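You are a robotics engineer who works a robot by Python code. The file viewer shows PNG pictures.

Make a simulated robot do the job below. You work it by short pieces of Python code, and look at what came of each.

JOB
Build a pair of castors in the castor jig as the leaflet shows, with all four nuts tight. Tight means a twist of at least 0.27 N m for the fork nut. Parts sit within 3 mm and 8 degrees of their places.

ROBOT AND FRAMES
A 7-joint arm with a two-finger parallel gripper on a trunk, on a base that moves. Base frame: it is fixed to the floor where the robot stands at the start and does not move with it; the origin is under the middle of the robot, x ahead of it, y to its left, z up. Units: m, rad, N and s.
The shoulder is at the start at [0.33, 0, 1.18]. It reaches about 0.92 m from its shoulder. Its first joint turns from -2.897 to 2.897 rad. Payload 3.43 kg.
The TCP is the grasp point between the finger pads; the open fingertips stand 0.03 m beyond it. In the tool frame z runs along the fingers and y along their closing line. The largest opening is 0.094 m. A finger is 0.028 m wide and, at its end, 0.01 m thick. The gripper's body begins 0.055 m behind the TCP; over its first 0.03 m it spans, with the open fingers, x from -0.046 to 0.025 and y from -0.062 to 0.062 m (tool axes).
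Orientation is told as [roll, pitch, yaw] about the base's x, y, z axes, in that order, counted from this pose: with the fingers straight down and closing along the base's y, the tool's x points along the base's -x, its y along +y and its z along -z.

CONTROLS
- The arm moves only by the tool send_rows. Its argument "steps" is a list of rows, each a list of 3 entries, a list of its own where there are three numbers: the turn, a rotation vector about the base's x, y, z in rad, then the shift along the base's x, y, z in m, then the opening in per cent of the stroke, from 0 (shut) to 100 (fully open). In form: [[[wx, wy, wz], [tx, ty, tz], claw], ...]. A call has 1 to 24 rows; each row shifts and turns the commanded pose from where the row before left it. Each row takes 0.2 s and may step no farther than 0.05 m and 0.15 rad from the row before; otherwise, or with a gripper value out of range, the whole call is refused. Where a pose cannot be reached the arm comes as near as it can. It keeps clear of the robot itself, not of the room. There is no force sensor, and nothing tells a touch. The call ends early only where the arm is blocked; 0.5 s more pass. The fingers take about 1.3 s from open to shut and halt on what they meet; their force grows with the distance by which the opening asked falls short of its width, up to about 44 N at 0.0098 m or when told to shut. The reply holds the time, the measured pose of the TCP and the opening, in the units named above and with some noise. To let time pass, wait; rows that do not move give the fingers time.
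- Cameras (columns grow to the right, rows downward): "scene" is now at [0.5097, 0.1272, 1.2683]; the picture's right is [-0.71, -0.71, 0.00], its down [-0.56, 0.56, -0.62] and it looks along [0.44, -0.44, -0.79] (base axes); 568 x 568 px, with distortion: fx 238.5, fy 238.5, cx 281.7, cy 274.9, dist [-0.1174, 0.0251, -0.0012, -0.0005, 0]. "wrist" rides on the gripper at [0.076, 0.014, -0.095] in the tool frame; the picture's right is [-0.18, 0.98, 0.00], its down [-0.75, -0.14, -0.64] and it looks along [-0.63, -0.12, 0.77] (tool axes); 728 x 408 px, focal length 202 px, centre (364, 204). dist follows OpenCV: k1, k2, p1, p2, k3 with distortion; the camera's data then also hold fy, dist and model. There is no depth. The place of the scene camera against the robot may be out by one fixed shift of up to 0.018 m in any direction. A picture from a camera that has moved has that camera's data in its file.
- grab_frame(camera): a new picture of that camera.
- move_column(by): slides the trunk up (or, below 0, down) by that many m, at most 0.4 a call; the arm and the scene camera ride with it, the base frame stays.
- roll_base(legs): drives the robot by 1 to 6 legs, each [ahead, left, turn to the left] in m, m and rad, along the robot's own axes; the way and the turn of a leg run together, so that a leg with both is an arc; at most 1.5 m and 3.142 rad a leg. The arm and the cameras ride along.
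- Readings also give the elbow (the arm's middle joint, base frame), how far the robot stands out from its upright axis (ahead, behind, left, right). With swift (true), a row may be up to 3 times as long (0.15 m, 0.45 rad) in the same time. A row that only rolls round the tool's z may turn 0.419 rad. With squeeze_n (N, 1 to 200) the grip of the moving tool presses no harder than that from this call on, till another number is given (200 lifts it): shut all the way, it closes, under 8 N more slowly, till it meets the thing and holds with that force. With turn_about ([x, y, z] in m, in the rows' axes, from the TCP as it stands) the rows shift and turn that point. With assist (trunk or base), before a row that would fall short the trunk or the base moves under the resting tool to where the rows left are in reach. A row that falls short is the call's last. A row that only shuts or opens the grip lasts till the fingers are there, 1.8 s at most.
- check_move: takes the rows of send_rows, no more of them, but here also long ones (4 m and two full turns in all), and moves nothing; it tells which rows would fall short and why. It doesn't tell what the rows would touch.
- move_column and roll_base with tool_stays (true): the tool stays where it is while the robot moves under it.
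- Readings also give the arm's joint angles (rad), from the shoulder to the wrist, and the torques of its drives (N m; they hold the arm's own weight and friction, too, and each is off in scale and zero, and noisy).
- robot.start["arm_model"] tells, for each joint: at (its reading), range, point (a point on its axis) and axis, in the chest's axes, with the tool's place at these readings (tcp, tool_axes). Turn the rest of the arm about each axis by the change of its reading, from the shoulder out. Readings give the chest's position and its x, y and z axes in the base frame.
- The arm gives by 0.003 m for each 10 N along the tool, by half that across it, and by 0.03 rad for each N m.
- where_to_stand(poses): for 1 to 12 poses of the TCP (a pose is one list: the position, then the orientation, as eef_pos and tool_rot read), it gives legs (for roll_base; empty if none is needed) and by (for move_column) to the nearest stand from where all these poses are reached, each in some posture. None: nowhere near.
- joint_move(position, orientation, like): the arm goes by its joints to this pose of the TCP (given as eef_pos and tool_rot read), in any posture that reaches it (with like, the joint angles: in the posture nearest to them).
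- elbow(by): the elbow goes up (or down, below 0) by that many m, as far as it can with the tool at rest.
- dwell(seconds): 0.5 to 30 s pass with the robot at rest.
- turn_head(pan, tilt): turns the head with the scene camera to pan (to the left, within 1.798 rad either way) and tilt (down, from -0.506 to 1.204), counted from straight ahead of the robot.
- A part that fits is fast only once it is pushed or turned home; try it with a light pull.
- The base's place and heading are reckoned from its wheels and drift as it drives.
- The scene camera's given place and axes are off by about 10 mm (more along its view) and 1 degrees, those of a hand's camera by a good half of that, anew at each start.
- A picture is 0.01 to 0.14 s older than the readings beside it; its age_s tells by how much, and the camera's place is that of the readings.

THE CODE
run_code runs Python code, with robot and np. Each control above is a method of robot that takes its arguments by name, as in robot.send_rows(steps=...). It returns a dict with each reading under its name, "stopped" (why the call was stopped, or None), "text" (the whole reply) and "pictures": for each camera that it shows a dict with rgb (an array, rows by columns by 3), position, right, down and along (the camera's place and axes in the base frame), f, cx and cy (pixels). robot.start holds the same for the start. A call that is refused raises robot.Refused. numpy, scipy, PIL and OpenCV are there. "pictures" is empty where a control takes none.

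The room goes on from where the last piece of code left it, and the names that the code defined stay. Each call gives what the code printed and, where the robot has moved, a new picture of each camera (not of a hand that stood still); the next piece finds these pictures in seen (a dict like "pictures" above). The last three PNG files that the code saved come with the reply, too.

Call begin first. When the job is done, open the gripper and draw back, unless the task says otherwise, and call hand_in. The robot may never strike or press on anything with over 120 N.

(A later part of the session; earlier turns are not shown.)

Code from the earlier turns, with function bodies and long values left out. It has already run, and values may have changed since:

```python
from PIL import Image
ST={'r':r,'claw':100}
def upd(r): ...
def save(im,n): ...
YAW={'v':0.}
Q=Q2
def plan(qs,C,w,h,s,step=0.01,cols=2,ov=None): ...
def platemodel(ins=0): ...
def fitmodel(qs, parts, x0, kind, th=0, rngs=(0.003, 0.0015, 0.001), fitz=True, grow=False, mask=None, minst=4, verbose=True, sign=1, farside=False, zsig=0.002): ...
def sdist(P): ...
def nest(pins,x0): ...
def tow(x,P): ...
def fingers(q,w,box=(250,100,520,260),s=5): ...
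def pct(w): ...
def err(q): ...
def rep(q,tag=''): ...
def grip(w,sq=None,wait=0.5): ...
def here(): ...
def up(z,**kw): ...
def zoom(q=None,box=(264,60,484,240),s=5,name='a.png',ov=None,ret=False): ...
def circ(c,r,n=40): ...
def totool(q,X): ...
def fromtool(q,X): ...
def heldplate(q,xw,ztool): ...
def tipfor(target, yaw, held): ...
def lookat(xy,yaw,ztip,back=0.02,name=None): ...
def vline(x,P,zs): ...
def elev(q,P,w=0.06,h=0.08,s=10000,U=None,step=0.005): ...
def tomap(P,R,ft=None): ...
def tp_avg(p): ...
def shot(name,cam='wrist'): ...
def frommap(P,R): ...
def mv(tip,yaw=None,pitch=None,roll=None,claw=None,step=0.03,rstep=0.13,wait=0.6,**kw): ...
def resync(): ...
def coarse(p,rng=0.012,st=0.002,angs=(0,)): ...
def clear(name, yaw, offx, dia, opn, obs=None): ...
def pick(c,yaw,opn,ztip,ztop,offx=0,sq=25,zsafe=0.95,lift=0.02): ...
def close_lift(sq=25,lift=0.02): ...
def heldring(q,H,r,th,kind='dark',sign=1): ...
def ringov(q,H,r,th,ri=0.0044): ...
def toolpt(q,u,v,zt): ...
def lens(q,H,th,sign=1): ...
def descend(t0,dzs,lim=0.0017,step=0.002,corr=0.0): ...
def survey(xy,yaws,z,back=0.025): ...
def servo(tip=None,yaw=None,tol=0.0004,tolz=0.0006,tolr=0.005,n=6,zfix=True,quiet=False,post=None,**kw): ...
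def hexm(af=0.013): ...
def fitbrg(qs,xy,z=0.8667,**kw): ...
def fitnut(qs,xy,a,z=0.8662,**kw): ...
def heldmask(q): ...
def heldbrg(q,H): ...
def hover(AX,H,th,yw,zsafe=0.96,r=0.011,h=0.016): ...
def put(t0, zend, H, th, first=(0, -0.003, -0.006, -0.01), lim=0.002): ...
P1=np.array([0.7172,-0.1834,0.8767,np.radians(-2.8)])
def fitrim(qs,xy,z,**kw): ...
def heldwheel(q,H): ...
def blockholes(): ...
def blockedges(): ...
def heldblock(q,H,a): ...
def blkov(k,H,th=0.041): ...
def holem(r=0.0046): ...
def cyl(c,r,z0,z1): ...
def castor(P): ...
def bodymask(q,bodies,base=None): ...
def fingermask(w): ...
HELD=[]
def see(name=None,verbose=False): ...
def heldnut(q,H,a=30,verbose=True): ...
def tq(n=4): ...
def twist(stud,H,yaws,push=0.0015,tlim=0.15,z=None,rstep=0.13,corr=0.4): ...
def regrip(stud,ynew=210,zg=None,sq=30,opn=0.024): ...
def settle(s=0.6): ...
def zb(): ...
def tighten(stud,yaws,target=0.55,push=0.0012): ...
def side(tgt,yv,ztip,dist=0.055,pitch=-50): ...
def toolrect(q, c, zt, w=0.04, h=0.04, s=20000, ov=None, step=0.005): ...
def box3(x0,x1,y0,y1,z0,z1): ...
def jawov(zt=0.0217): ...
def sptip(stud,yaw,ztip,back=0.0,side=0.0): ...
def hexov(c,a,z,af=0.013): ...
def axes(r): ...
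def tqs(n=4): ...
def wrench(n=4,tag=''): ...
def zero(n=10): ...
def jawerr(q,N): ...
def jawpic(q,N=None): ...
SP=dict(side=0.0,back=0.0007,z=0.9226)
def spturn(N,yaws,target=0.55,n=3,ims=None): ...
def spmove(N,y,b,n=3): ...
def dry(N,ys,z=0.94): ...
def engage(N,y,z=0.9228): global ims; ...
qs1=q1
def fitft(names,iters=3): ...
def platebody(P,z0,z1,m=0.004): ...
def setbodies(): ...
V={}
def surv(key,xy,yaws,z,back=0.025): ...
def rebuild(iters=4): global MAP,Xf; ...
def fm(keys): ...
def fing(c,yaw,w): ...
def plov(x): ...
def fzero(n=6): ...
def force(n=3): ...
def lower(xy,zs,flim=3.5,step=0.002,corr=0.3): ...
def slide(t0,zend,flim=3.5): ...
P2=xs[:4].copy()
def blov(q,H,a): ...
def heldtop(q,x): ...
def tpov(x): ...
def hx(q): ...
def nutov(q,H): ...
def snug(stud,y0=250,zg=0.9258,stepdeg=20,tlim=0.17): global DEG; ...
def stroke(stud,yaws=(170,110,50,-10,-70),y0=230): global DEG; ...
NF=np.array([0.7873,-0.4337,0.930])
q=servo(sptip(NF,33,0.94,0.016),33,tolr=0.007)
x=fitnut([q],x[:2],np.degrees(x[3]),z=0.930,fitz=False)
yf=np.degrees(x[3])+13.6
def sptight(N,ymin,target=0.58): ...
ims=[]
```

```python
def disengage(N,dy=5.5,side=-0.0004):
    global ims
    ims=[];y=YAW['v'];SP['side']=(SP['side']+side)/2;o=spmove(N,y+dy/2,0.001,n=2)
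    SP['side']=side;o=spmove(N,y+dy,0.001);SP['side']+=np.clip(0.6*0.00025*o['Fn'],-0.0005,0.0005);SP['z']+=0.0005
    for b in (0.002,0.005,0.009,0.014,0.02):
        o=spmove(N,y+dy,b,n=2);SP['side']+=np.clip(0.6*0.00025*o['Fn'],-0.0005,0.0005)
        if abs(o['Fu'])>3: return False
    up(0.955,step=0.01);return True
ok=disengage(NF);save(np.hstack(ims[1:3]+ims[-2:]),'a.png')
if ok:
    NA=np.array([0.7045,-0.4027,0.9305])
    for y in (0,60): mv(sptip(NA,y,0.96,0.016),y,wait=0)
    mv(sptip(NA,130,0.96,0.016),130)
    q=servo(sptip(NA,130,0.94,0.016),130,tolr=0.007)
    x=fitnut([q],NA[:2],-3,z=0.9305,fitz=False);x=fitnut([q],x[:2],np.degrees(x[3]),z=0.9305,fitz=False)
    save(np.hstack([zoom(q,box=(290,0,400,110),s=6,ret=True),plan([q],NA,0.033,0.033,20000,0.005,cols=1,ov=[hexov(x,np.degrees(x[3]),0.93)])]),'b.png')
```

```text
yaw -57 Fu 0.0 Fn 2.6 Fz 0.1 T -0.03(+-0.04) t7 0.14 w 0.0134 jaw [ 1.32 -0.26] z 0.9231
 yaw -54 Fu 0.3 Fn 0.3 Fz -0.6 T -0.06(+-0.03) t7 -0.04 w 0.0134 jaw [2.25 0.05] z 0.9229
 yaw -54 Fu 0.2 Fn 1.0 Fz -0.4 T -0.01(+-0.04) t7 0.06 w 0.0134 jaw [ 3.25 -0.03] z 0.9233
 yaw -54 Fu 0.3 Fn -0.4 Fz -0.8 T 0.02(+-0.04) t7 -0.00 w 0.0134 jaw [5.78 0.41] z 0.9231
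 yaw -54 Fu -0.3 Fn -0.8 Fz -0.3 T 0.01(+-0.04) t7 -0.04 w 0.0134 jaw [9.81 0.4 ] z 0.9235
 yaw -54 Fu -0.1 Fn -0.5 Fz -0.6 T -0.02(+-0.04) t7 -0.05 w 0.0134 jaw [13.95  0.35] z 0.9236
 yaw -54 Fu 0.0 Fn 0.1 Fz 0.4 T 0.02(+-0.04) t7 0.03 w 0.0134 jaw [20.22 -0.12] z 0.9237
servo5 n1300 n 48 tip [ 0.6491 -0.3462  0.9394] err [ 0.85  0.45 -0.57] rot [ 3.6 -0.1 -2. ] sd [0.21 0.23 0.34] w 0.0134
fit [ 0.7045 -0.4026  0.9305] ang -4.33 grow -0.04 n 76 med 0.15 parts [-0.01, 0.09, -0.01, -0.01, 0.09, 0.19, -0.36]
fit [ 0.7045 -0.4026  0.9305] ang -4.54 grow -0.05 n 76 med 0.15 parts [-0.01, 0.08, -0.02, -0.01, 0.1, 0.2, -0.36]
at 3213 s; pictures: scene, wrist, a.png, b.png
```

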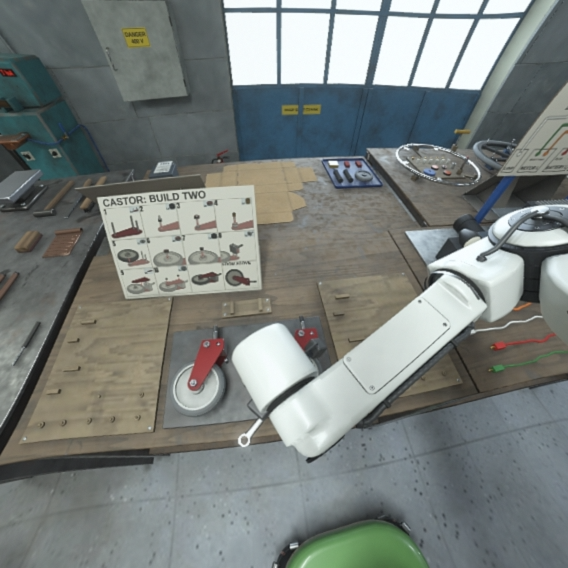

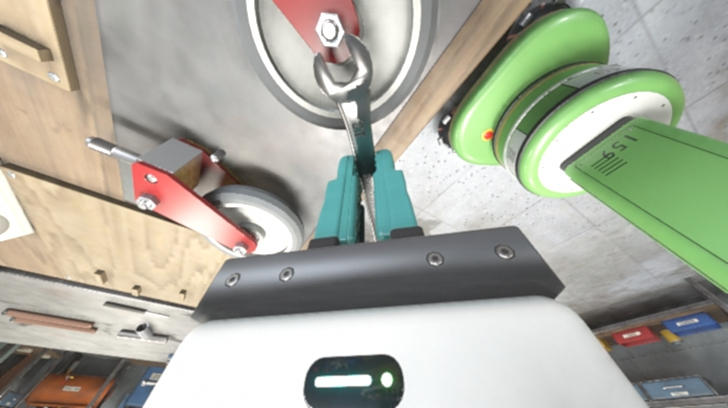

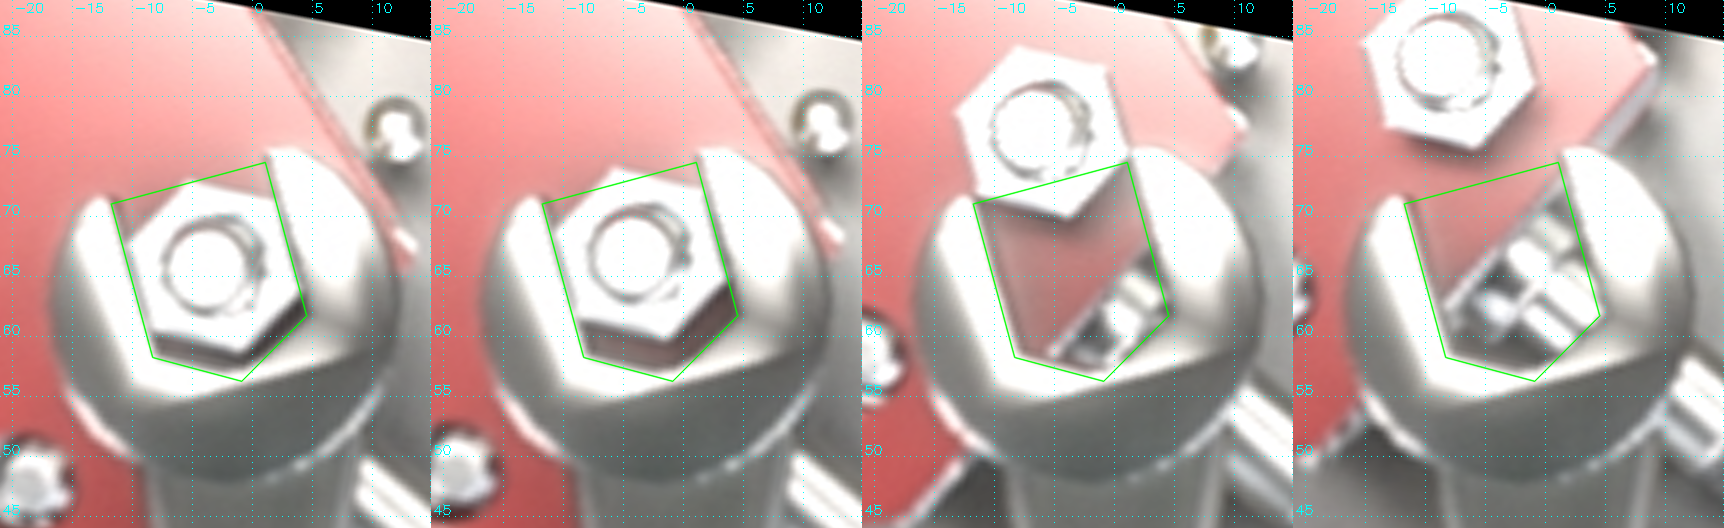

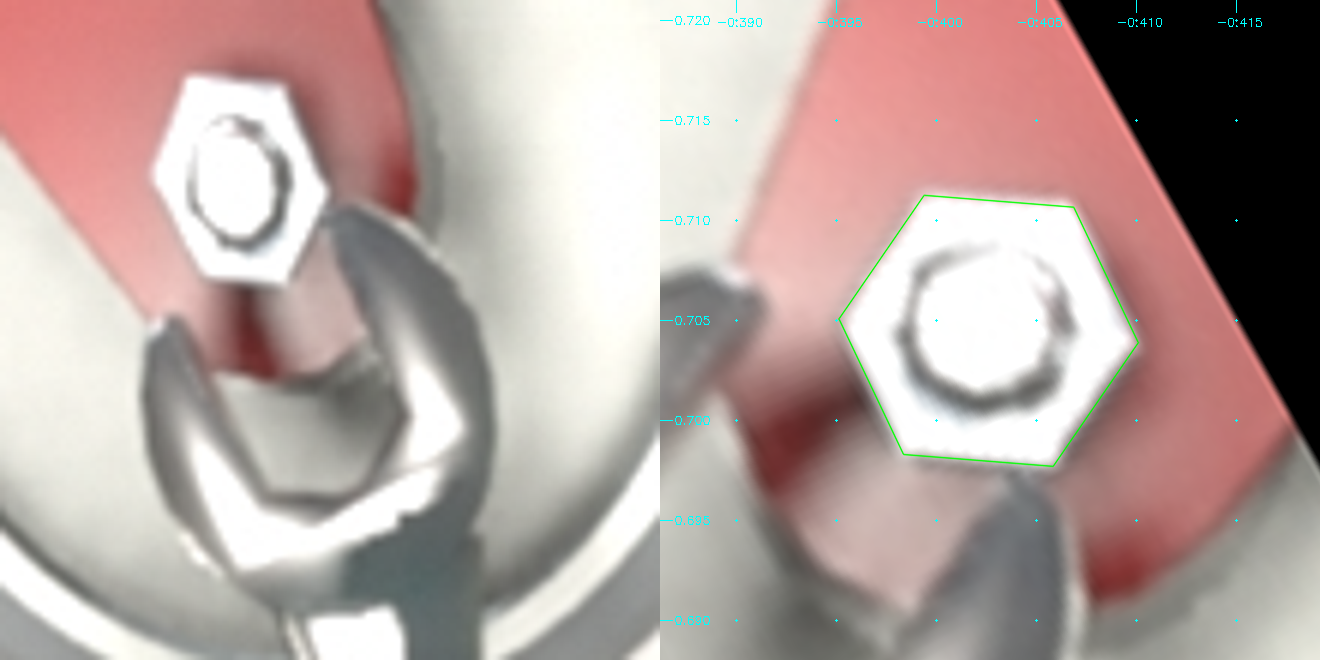

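```python
NA[:2]=(0.7045,-0.4026);ya_=129.2
dry(NA,[ya_-k for k in (0,12,24,36,48)])
ok=engage(NA,ya_,0.9226)
save(np.hstack(ims[:1]+ims[-3:]),'a.png')
if ok:
    ims=[];T=0
    while YAW['v']>85:
        o=spturn(NA,[YAW['v']-(1.5 if T>0.33 else 2.5)],target=0.6,n=4,ims=ims);T=o['T']
        if T>0.6 or abs(o['Fn'])>6 or abs(o['Fu'])>5: break
    save(np.hstack(ims[:1]+ims[-3:]),'b.png')
```

```text
[[ 1.36 14.07  8.37  4.68 -0.94 -0.3  -0.27]
 [ 1.4  14.01  8.88  4.83 -1.01 -0.33 -0.25]
 [ 1.5  14.04  8.99  4.74 -0.96 -0.32 -0.26]
 [ 1.34 14.36  9.2   4.56 -0.95 -0.31 -0.28]
 [ 1.57 14.29  9.61  4.82 -0.97 -0.32 -0.28]]
servo1 n1302 n 48 tip [ 0.6466 -0.344   0.93  ] err [ 0.05 -0.04 -0.04] rot [ 1.4 -0.7 -1.1] sd [0.22 0.23 0.33] w 0.0133
servo0 n1303 n 49 tip [ 0.6466 -0.344   0.9227] err [ 0.03 -0.05  0.06] rot [ 0.8 -1.6 -1.5] sd [0.21 0.23 0.32] w 0.0133
zero [ 0.13 -0.46  0.05  0.39  0.02 -0.02  0.02]
 yaw 129 Fu -0.1 Fn 0.5 Fz -0.2 T 0.06(+-0.03) t7 0.10 w 0.0133 jaw [14.45 -0.18] z 0.9226
 yaw 129 Fu 0.6 Fn 0.6 Fz -0.5 T 0.01(+-0.03) t7 0.04 w 0.0133 jaw [11.54 -0.15] z 0.9227
 yaw 129 Fu 0.3 Fn -0.2 Fz -0.5 T 0.03(+-0.03) t7 0.00 w 0.0133 jaw [10.87 -0.14] z 0.9233
 yaw 129 Fu 0.3 Fn -0.6 Fz -0.6 T 0.00(+-0.03) t7 -0.04 w 0.0133 jaw [8.37 0.36] z 0.9227
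 yaw 129 Fu -0.2 Fn -1.5 Fz -0.7 T 0.02(+-0.03) t7 -0.09 w 0.0133 jaw [6.2  0.57] z 0.9227
 yaw 129 Fu 0.5 Fn -0.7 Fz -1.1 T 0.04(+-0.03) t7 -0.02 w 0.0133 jaw [4.64 0.34] z 0.9231
 yaw 129 Fu 0.4 Fn -0.2 Fz -0.8 T 0.02(+-0.03) t7 0.01 w 0.0133 jaw [ 3.14 -0.1 ] z 0.9231
 yaw 129 Fu -0.0 Fn 1.0 Fz 0.3 T -0.04(+-0.03) t7 0.01 w 0.0133 jaw [1.69 0.1 ] z 0.9228
 yaw 129 Fu 1.6 Fn -0.6 Fz -0.8 T -0.01(+-0.03) t7 -0.07 w 0.0133 jaw [ 0.97 -0.03] z 0.9226
 yaw 127 Fu 1.3 Fn 0.3 Fz -0.0 T 0.12(+-0.03) t7 0.11 w 0.0133 jaw [0.88 0.18] z 0.9229 rot 7.3 side -0.25
 yaw 124 Fu 1.0 Fn -0.6 Fz 0.5 T 0.27(+-0.03) t7 0.22 w 0.0134 jaw [1.11 0.13] z 0.9231 rot 13.9 side -0.21
 yaw 122 Fu 3.0 Fn -0.1 Fz 0.1 T 0.35(+-0.03) t7 0.30 w 0.0134 jaw [ 1.14 -0.05] z 0.9230 rot 9.9 side -0.29
 yaw 120 Fu -1.5 Fn -1.2 Fz -0.9 T 0.34(+-0.03) t7 0.29 w 0.0134 jaw [1.18 0.04] z 0.9223 rot 8.2 side -0.30
 yaw 119 Fu -0.2 Fn -0.3 Fz 0.8 T 0.35(+-0.03) t7 0.32 w 0.0134 jaw [1.18 0.2 ] z 0.9221 rot 8.9 side -0.45
 yaw 117 Fu -0.1 Fn -0.8 Fz 0.8 T 0.43(+-0.03) t7 0.37 w 0.0134 jaw [ 1.15 -0.1 ] z 0.9226 rot 12.1 side -0.49
 yaw 116 Fu -0.2 Fn 0.0 Fz 0.8 T 0.46(+-0.03) t7 0.46 w 0.0134 jaw [ 1.15 -0.03] z 0.9224 rot 12.2 side -0.59
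 yaw 114 Fu -0.3 Fn -0.2 Fz 1.1 T 0.46(+-0.03) t7 0.45 w 0.0134 jaw [1.3 0.1] z 0.9223 rot 13.5 side -0.59
 yaw 113 Fu -0.7 Fn -1.1 Fz 1.1 T 0.49(+-0.03) t7 0.42 w 0.0134 jaw [ 1.23 -0.13] z 0.9226 rot 10.3 side -0.61
 yaw 111 Fu 0.2 Fn -1.4 Fz 0.6 T 0.47(+-0.03) t7 0.38 w 0.0134 jaw [1.49 0.12] z 0.9222 rot 13.3 side -0.76
 yaw 110 Fu 2.0 Fn -1.1 Fz 2.1 T 0.52(+-0.03) t7 0.42 w 0.0134 jaw [ 1.17 -0.19] z 0.9227 rot 12.0 side -0.93
 yaw 108 Fu 2.3 Fn -2.5 Fz 0.4 T 0.56(+-0.03) t7 0.37 w 0.0134 jaw [1.28 0.41] z 0.9224 rot 12.7 side -1.07
 yaw 107 Fu 2.6 Fn -1.3 Fz 0.5 T 0.65(+-0.03) t7 0.52 w 0.0134 jaw [1.17 0.02] z 0.9227 rot 20.5 side -1.39
at 3293 s; pictures: scene, wrist, a.png, b.png
```

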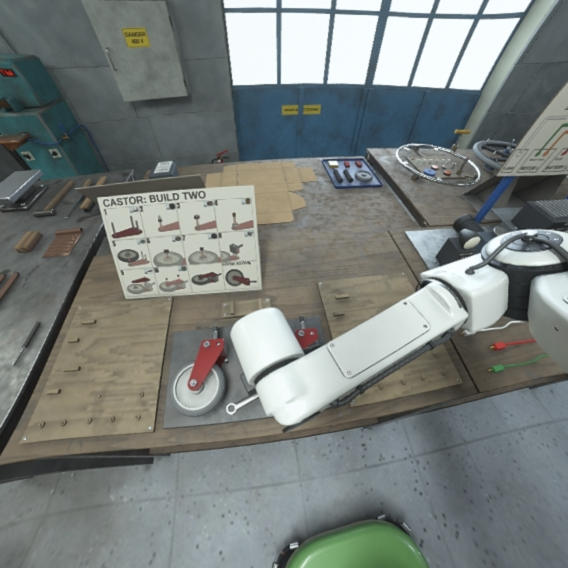

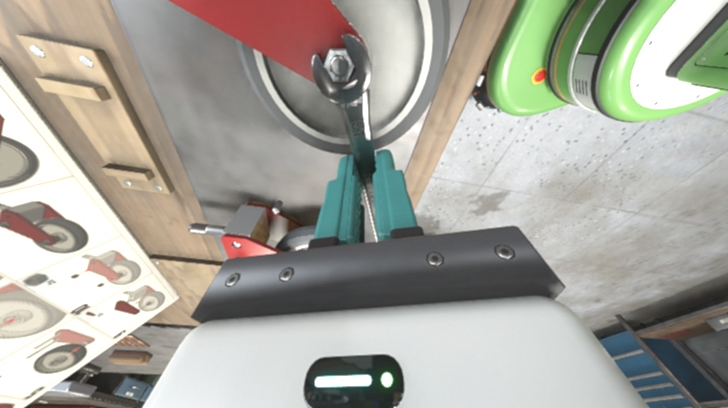

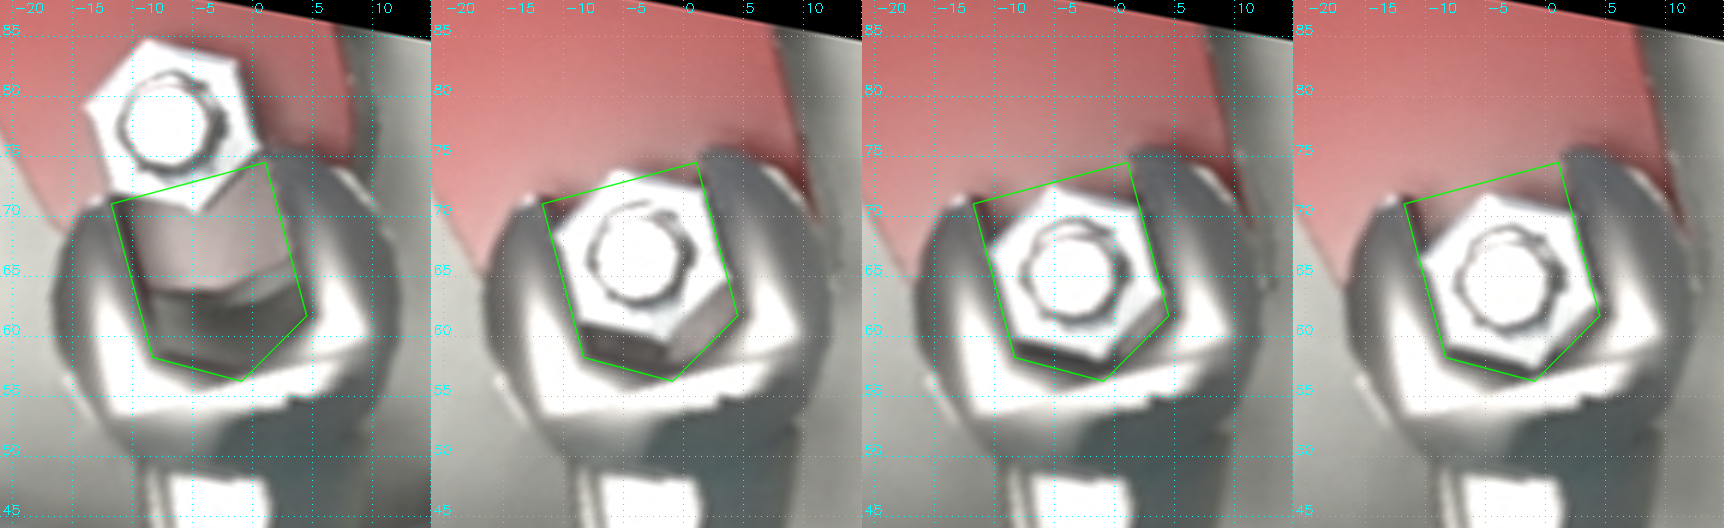

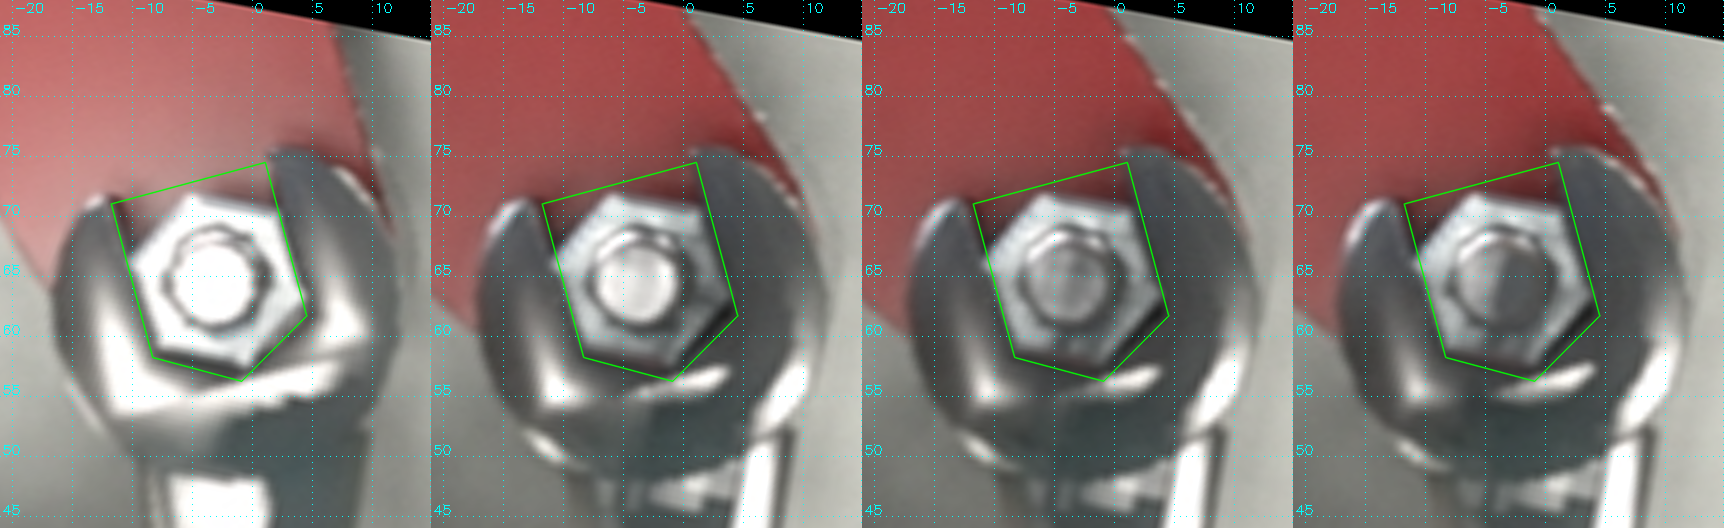

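```python
ims=[]
for k in range(3):
    o=spturn(NA,[YAW['v']-1.0],target=0.75,n=4,ims=ims)
    if o['T']>0.75 or abs(o['Fn'])>6: break
ok=disengage(NA,dy=6.0,side=-0.0004);print(ok)
save(np.hstack(ims[1:3]+ims[-2:]),'a.png')
```

```text
yaw 106 Fu -0.1 Fn -1.8 Fz 1.1 T 0.88(+-0.03) t7 0.77 w 0.0135 jaw [ 1.18 -0.31] z 0.9227 rot 22.1 side -1.55
 yaw 109 Fu 2.7 Fn 0.9 Fz 1.0 T 0.20(+-0.04) t7 0.21 w 0.0132 jaw [ 1.17 -0.  ] z 0.9228
 yaw 112 Fu 0.4 Fn -0.3 Fz 0.9 T -0.01(+-0.03) t7 -0.03 w 0.0132 jaw [0.9  0.22] z 0.9224
 yaw 112 Fu 0.1 Fn 0.1 Fz -0.1 T 0.00(+-0.04) t7 0.01 w 0.0132 jaw [ 1.32 -0.46] z 0.9231
 yaw 112 Fu 0.3 Fn -0.5 Fz -0.5 T 0.05(+-0.04) t7 0.01 w 0.0132 jaw [ 4.77 -0.11] z 0.9227
 yaw 112 Fu -0.3 Fn -0.3 Fz -0.1 T 0.07(+-0.04) t7 0.05 w 0.0132 jaw [ 7.92 -0.43] z 0.9226
 yaw 112 Fu 0.1 Fn -0.4 Fz -1.0 T 0.08(+-0.04) t7 0.06 w 0.0131 jaw [13.15 -0.5 ] z 0.9226
 yaw 112 Fu 0.2 Fn -0.7 Fz -1.8 T 0.06(+-0.04) t7 0.02 w 0.0131 jaw [19.62 -0.46] z 0.9236
True
at 3310 s; pictures: scene, wrist, a.png
```

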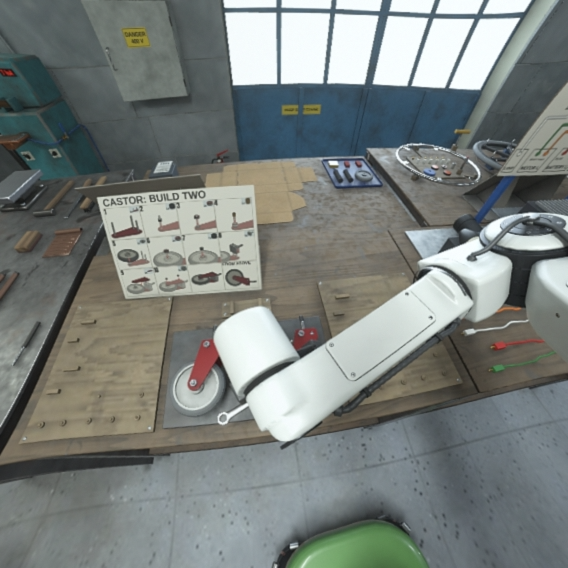

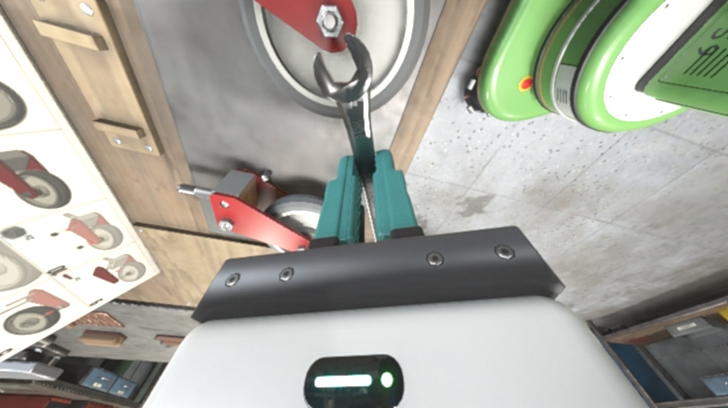

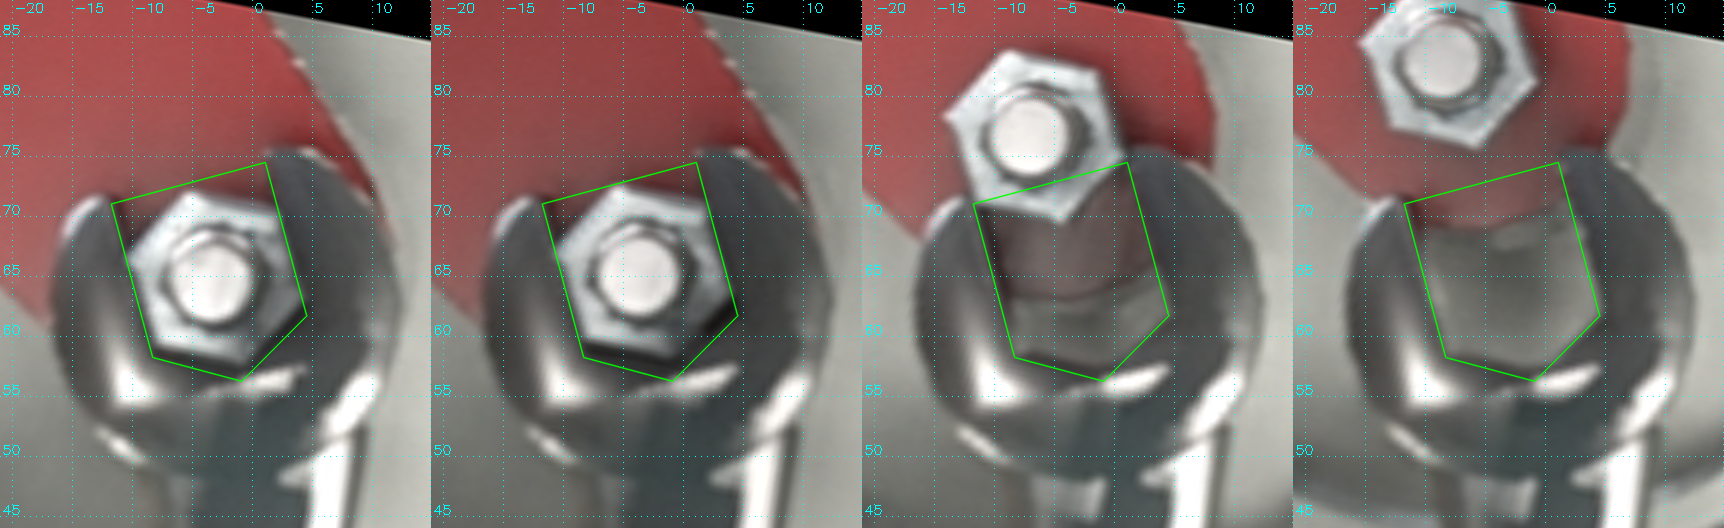

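```python
up(0.975,step=0.015,wait=0)
GSP=np.array([0.9246,-0.3233])
mv([*GSP,0.975],86.6,step=0.02)
q=servo([*GSP,0.90],86.6,n=4,tolr=0.007,step=0.012)
q=servo([*GSP,0.873],86.6,n=3,tolr=0.008,step=0.005)
fzero(6)
o=lower(GSP,[0.869,0.8675,0.8665,0.8657,0.865,0.8643],flim=1.8,corr=0.3);qb=o[-1]
grip(0.028,sq=200);qc=see();HELD[:]=[]
up(0.90,step=0.006);q=see()
save(np.vstack([np.hstack([k['rgb'][:200,240:500] for k in ks]) for ks in ((qs1,qb),(qc,q))]).repeat(2,0).repeat(2,1),'a.png')
up(0.975,step=0.015)
```

```text
servo3 n1337 n 36 tip [ 0.9251 -0.3234  0.9   ] err [ 0.48 -0.08  0.04] rot [ 0.4 -3.9 -0. ] sd [0.16 0.16 0.17] w 0.0131
servo2 n1340 n 34 tip [ 0.9251 -0.3235  0.8731] err [ 0.54 -0.16  0.15] rot [-0.  -4.5  0.1] sd [0.14 0.16 0.15] w 0.0131
z 0.8690 tip 0.8693 err [-0.1 -0.9  0.3] rot [ 0.5 -4.6  0.2] F [-0.1 -0.1 -0.3] n 33
z 0.8675 tip 0.8675 err [-0.8 -0.7  0. ] rot [ 0.1 -4.5  0. ] F [-0.2 -0.2 -0.7] n 32
z 0.8665 tip 0.8670 err [-0.5  0.3  0.5] rot [-0.1 -4.9 -0.5] F [ 0.1 -0.3 -0.9] n 31
z 0.8657 tip 0.8667 err [-0.1  0.2  1. ] rot [-1.5 -4.7 -1.2] F [ 0.6 -0.4 -2.4] n 32
CONTACT
grip 0.028
at 3339 s; pictures: scene, wrist, a.png
```

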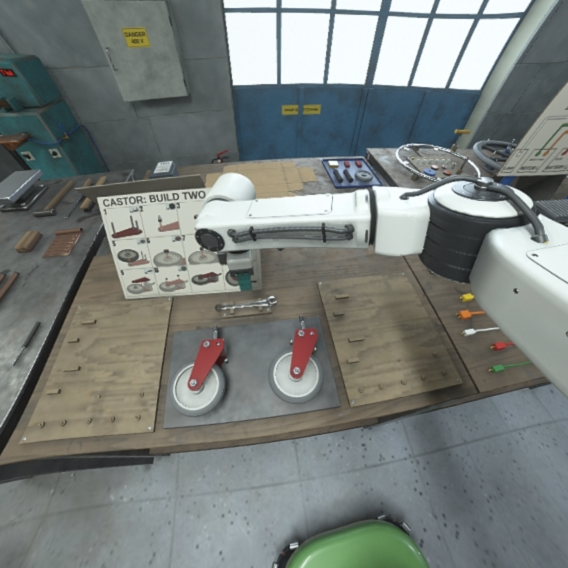

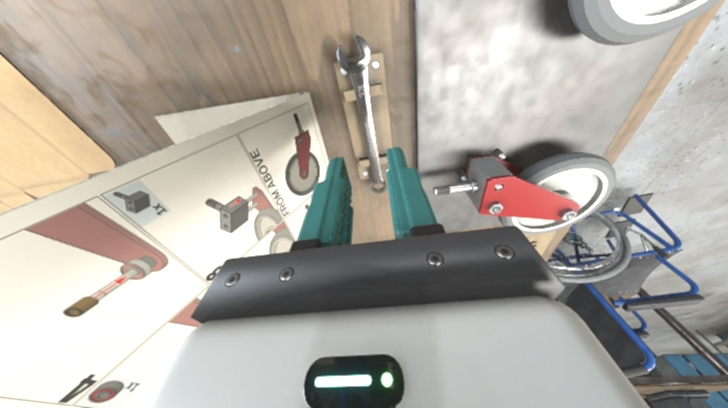

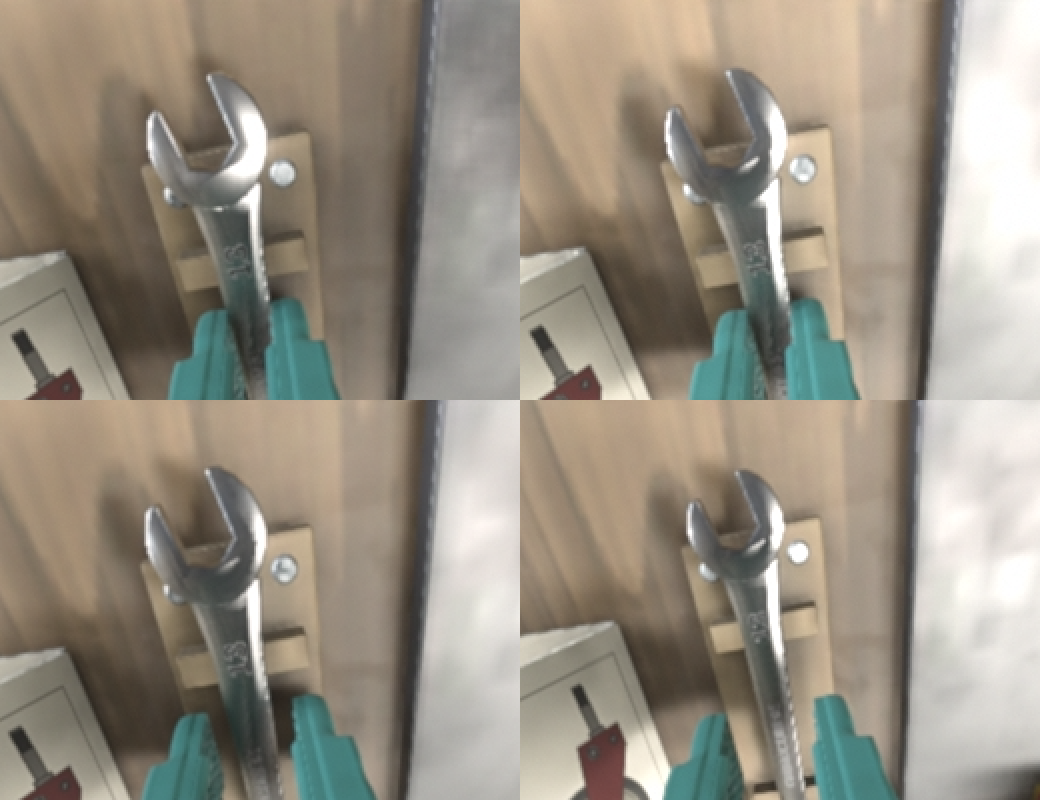

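```python
grip(0.09)
mv([0.80,-0.40,0.975],86.6,wait=0)
V['e2']=[q['name'] for q in survey((0.745,-0.42),[120,60,0,-50],0.962,back=0.015)]
mv([0.77,-0.22,0.975],-50,wait=0)
V['e1']=[q['name'] for q in survey((0.76,-0.20),[-70,-20,40,100],0.962,back=0.015)]
ims=[]
for key,P,A,F,aa,af in (('e1',P1,NA*0+[0.7186,-0.183,0.93],[0.8012,-0.2133,0.93],-9,-28),('e2',P2,NA,NF,-22,-8)):
    print(key);xt=fitmodel(fm([key]),platemodel(-0.0003),np.r_[A[:2],0.9228,np.radians(-3.5)],'red',th=0.004,grow=True)
    xr=fitrim(fm([key]),A[:2],0.909)
    xa=fitnut(fm([key]),A[:2],aa,z=0.930);xf=fitnut(fm([key]),F[:2],af,z=0.930)
    C=np.ravel(tow(xt[:4],[0.045,-0.02,0]));ims.append(plan([Q[V[key][1]],Q[V[key][3]]],C,0.15,0.22,2500,0.02,cols=2))
save(np.hstack(ims),'a.png')
```

```text
grip 0.0901
 n1347 n 34 tip [ 0.7376 -0.4083  0.962 ] err [ 0.15 -1.31  0.03] rot [ 1.3 -0.9  3.8] sd [0.16 0.2  0.19] w 0.0901
 n1348 n 129 tip [ 0.7532 -0.407   0.9629] err [0.66 0.05 0.93] rot [ 1.5 -0.9  0.3] sd [0.11 0.16 0.14] w 0.0901
 n1349 n 135 tip [ 0.76   -0.4199  0.9627] err [0.02 0.1  0.7 ] rot [-1.8  1.5  2. ] sd [0.13 0.14 0.11] w 0.0901
 n1350 n 45 tip [ 0.7546 -0.431   0.9623] err [-0.06  0.54  0.32] rot [-0.4  1.9  1.1] sd [0.15 0.15 0.18] w 0.0901
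 n1351 n 23 tip [ 0.7642 -0.2137  0.9617] err [-0.89  0.36 -0.27] rot [ 0.5  4.5 -0.8] sd [0.22 0.33 0.33] w 0.0901
 n1352 n 8 tip [ 0.7746 -0.205   0.9617] err [ 0.47  0.17 -0.32] rot [-5.9  2.5  0.9] sd [0.27 0.35 0.53] w 0.0901
 n1353 n 65 tip [ 0.7712 -0.1904  0.9622] err [-0.26  0.01  0.22] rot [ 0.2 -0.4 -0.4] sd [0.2  0.19 0.28] w 0.0901
 n1354 n 9 tip [ 0.7567 -0.1849  0.9626] err [-0.7   0.3   0.62] rot [ 0.9 -1.6 -1.4] sd [0.32 0.31 0.47] w 0.0901
e1
fit [ 0.7184 -0.1839  0.9233] ang -3.20 grow -0.15 n 501 med 0.12 parts [-0.1, 0.2, -0.02, 0.02, 0.1]
fit [ 0.7178 -0.1833  0.9085] ang -0.00 grow -0.13 n 253 med 0.09 parts [0.0]
fit [ 0.7186 -0.1836  0.9298] ang -9.28 grow -0.00 n 249 med 0.12 parts [0.02, 0.01, -0.0, 0.07, 0.04, 0.21, -0.3]
fit [ 0.8016 -0.2138  0.9289] ang -28.54 grow 0.55 n 224 med 0.10 parts [0.0, -0.05, 0.08, -0.07, 0.05, -0.02, 0.2]
e2
fit [ 0.704  -0.4034  0.9231] ang -3.92 grow -0.04 n 486 med 0.17 parts [-0.1, 0.22, -0.01, -0.1, 0.19]
fit [ 0.7039 -0.4031  0.9083] ang 0.00 grow 0.06 n 238 med 0.10 parts [0.0]
fit [ 0.7043 -0.4031  0.9297] ang -21.27 grow 0.11 n 235 med 0.13 parts [-0.08, 0.01, 0.02, -0.01, -0.02, 0.25, -0.48]
fit [ 0.7873 -0.4337  0.929 ] ang -7.67 grow 0.46 n 240 med 0.14 parts [-0.06, 0.01, -0.03, -0.05, 0.14, -0.0, -0.25]
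at 3367 s; pictures: scene, wrist, a.png
```

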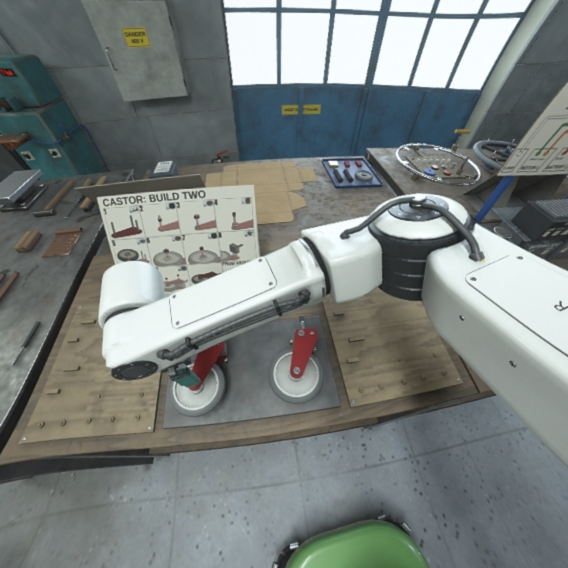

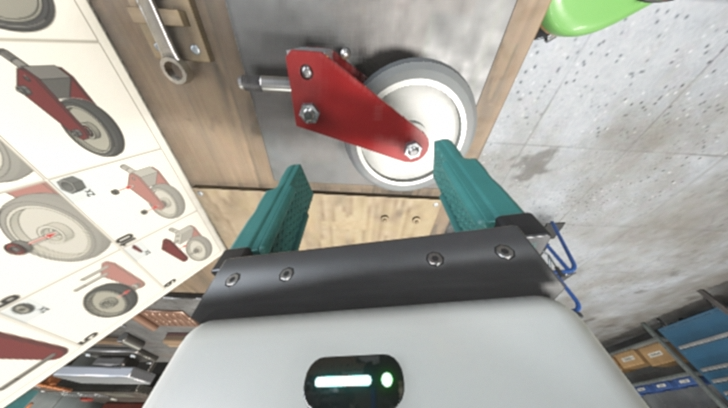

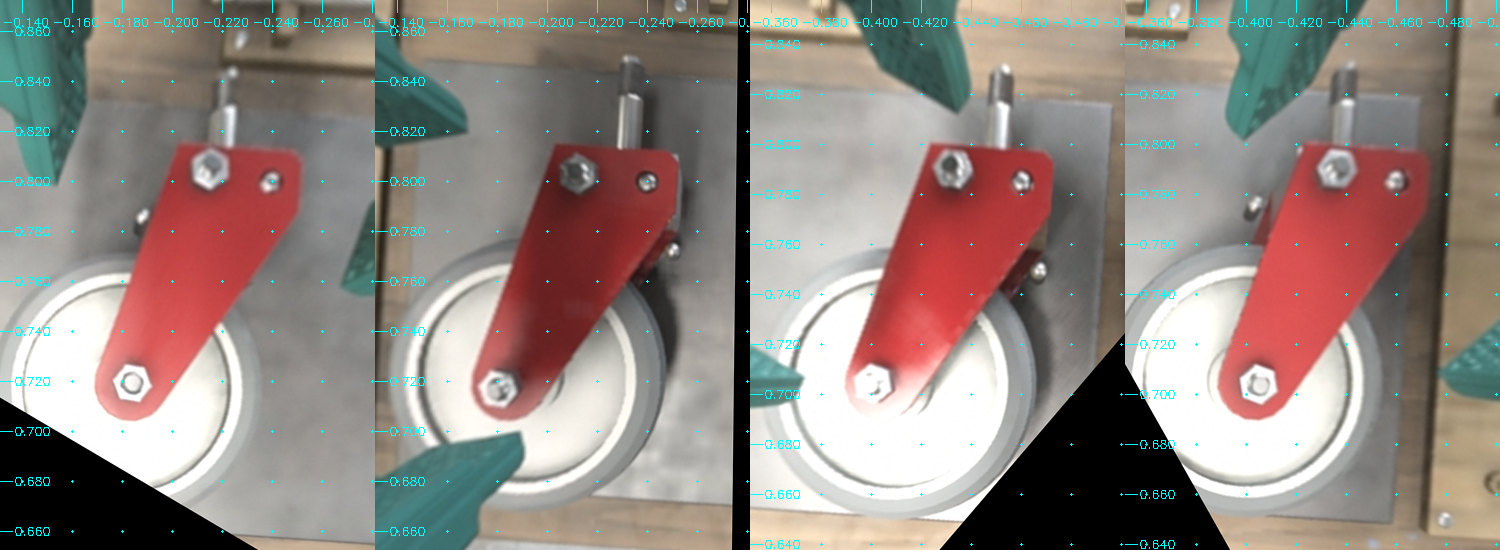

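```python
up(1.06,step=0.03,wait=0)
mv([0.68,-0.62,1.10],30,claw=100,step=0.04)
upd(robot.turn_head(pan=0.15,tilt=0.9));settle(3.0)
im=shot('final_scene','scene')['rgb'];save(np.array(Image.fromarray(im).crop((60,150,520,460)).resize((1380,930),Image.BICUBIC)),'a.png')
print(ST['r']['eef_pos'],ST['r']['gripper_width'])
```

```text
[0.6788, -0.6091, 1.1313] 0.094
at 3376 s; pictures: scene, wrist, a.png
```

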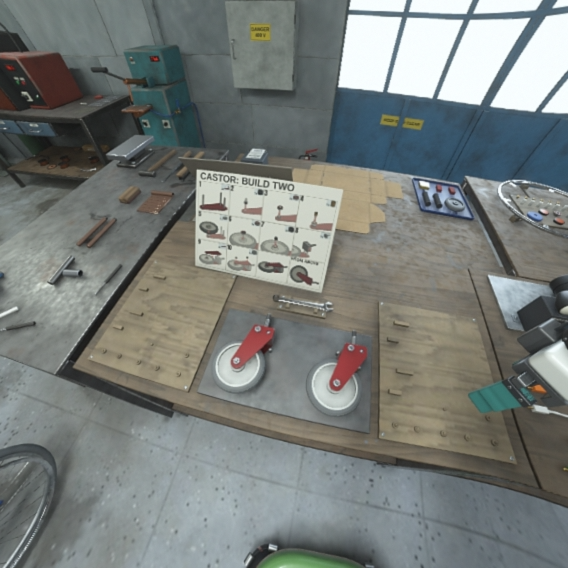

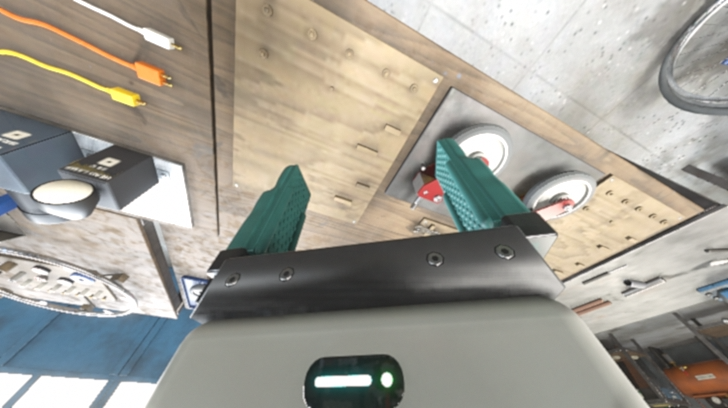

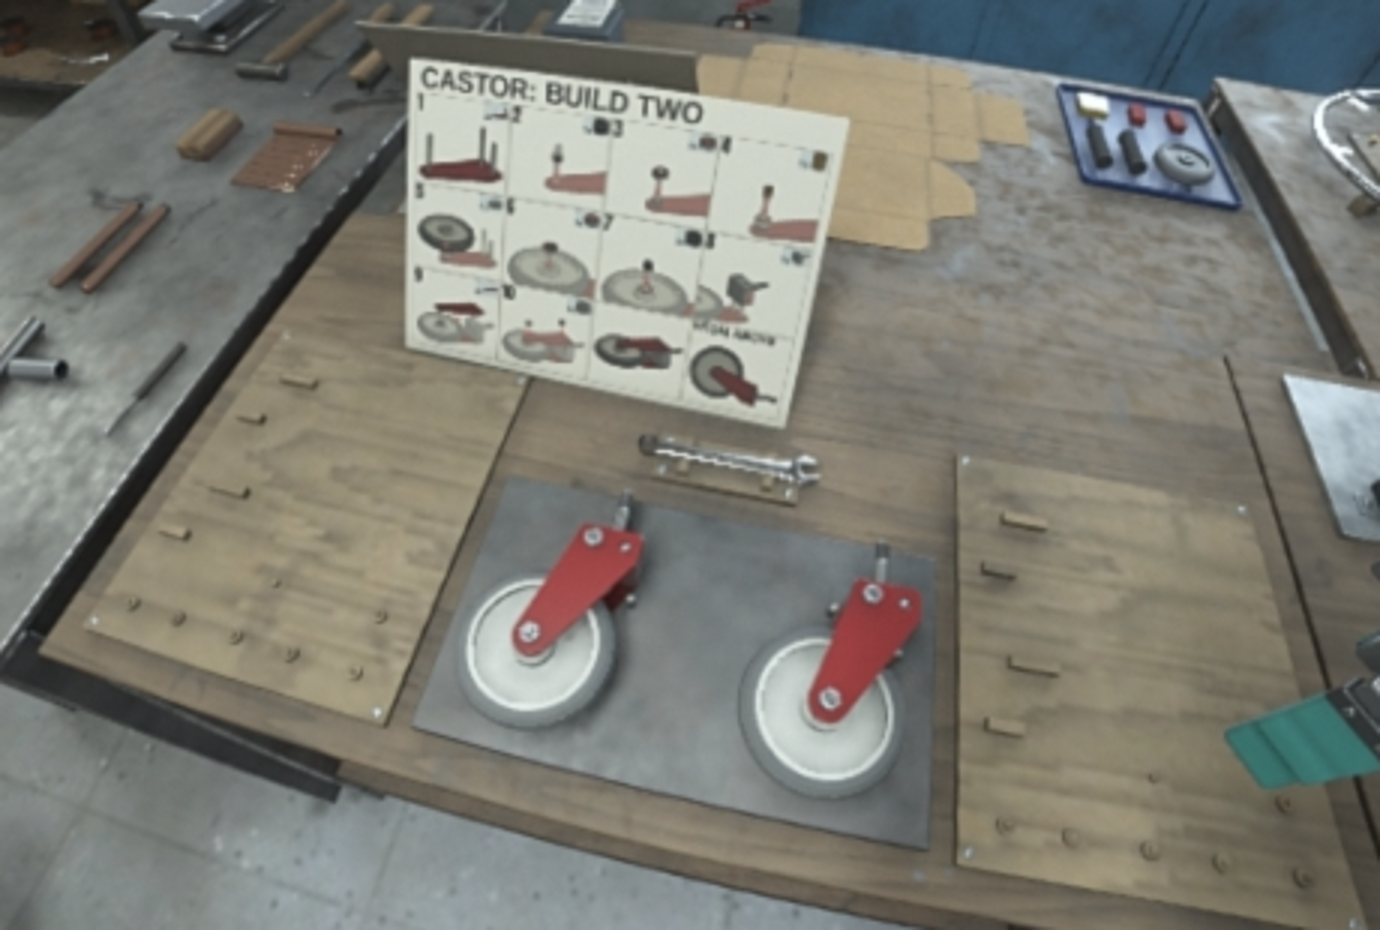

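Request:
hand_in()

```text
Handed in.
```

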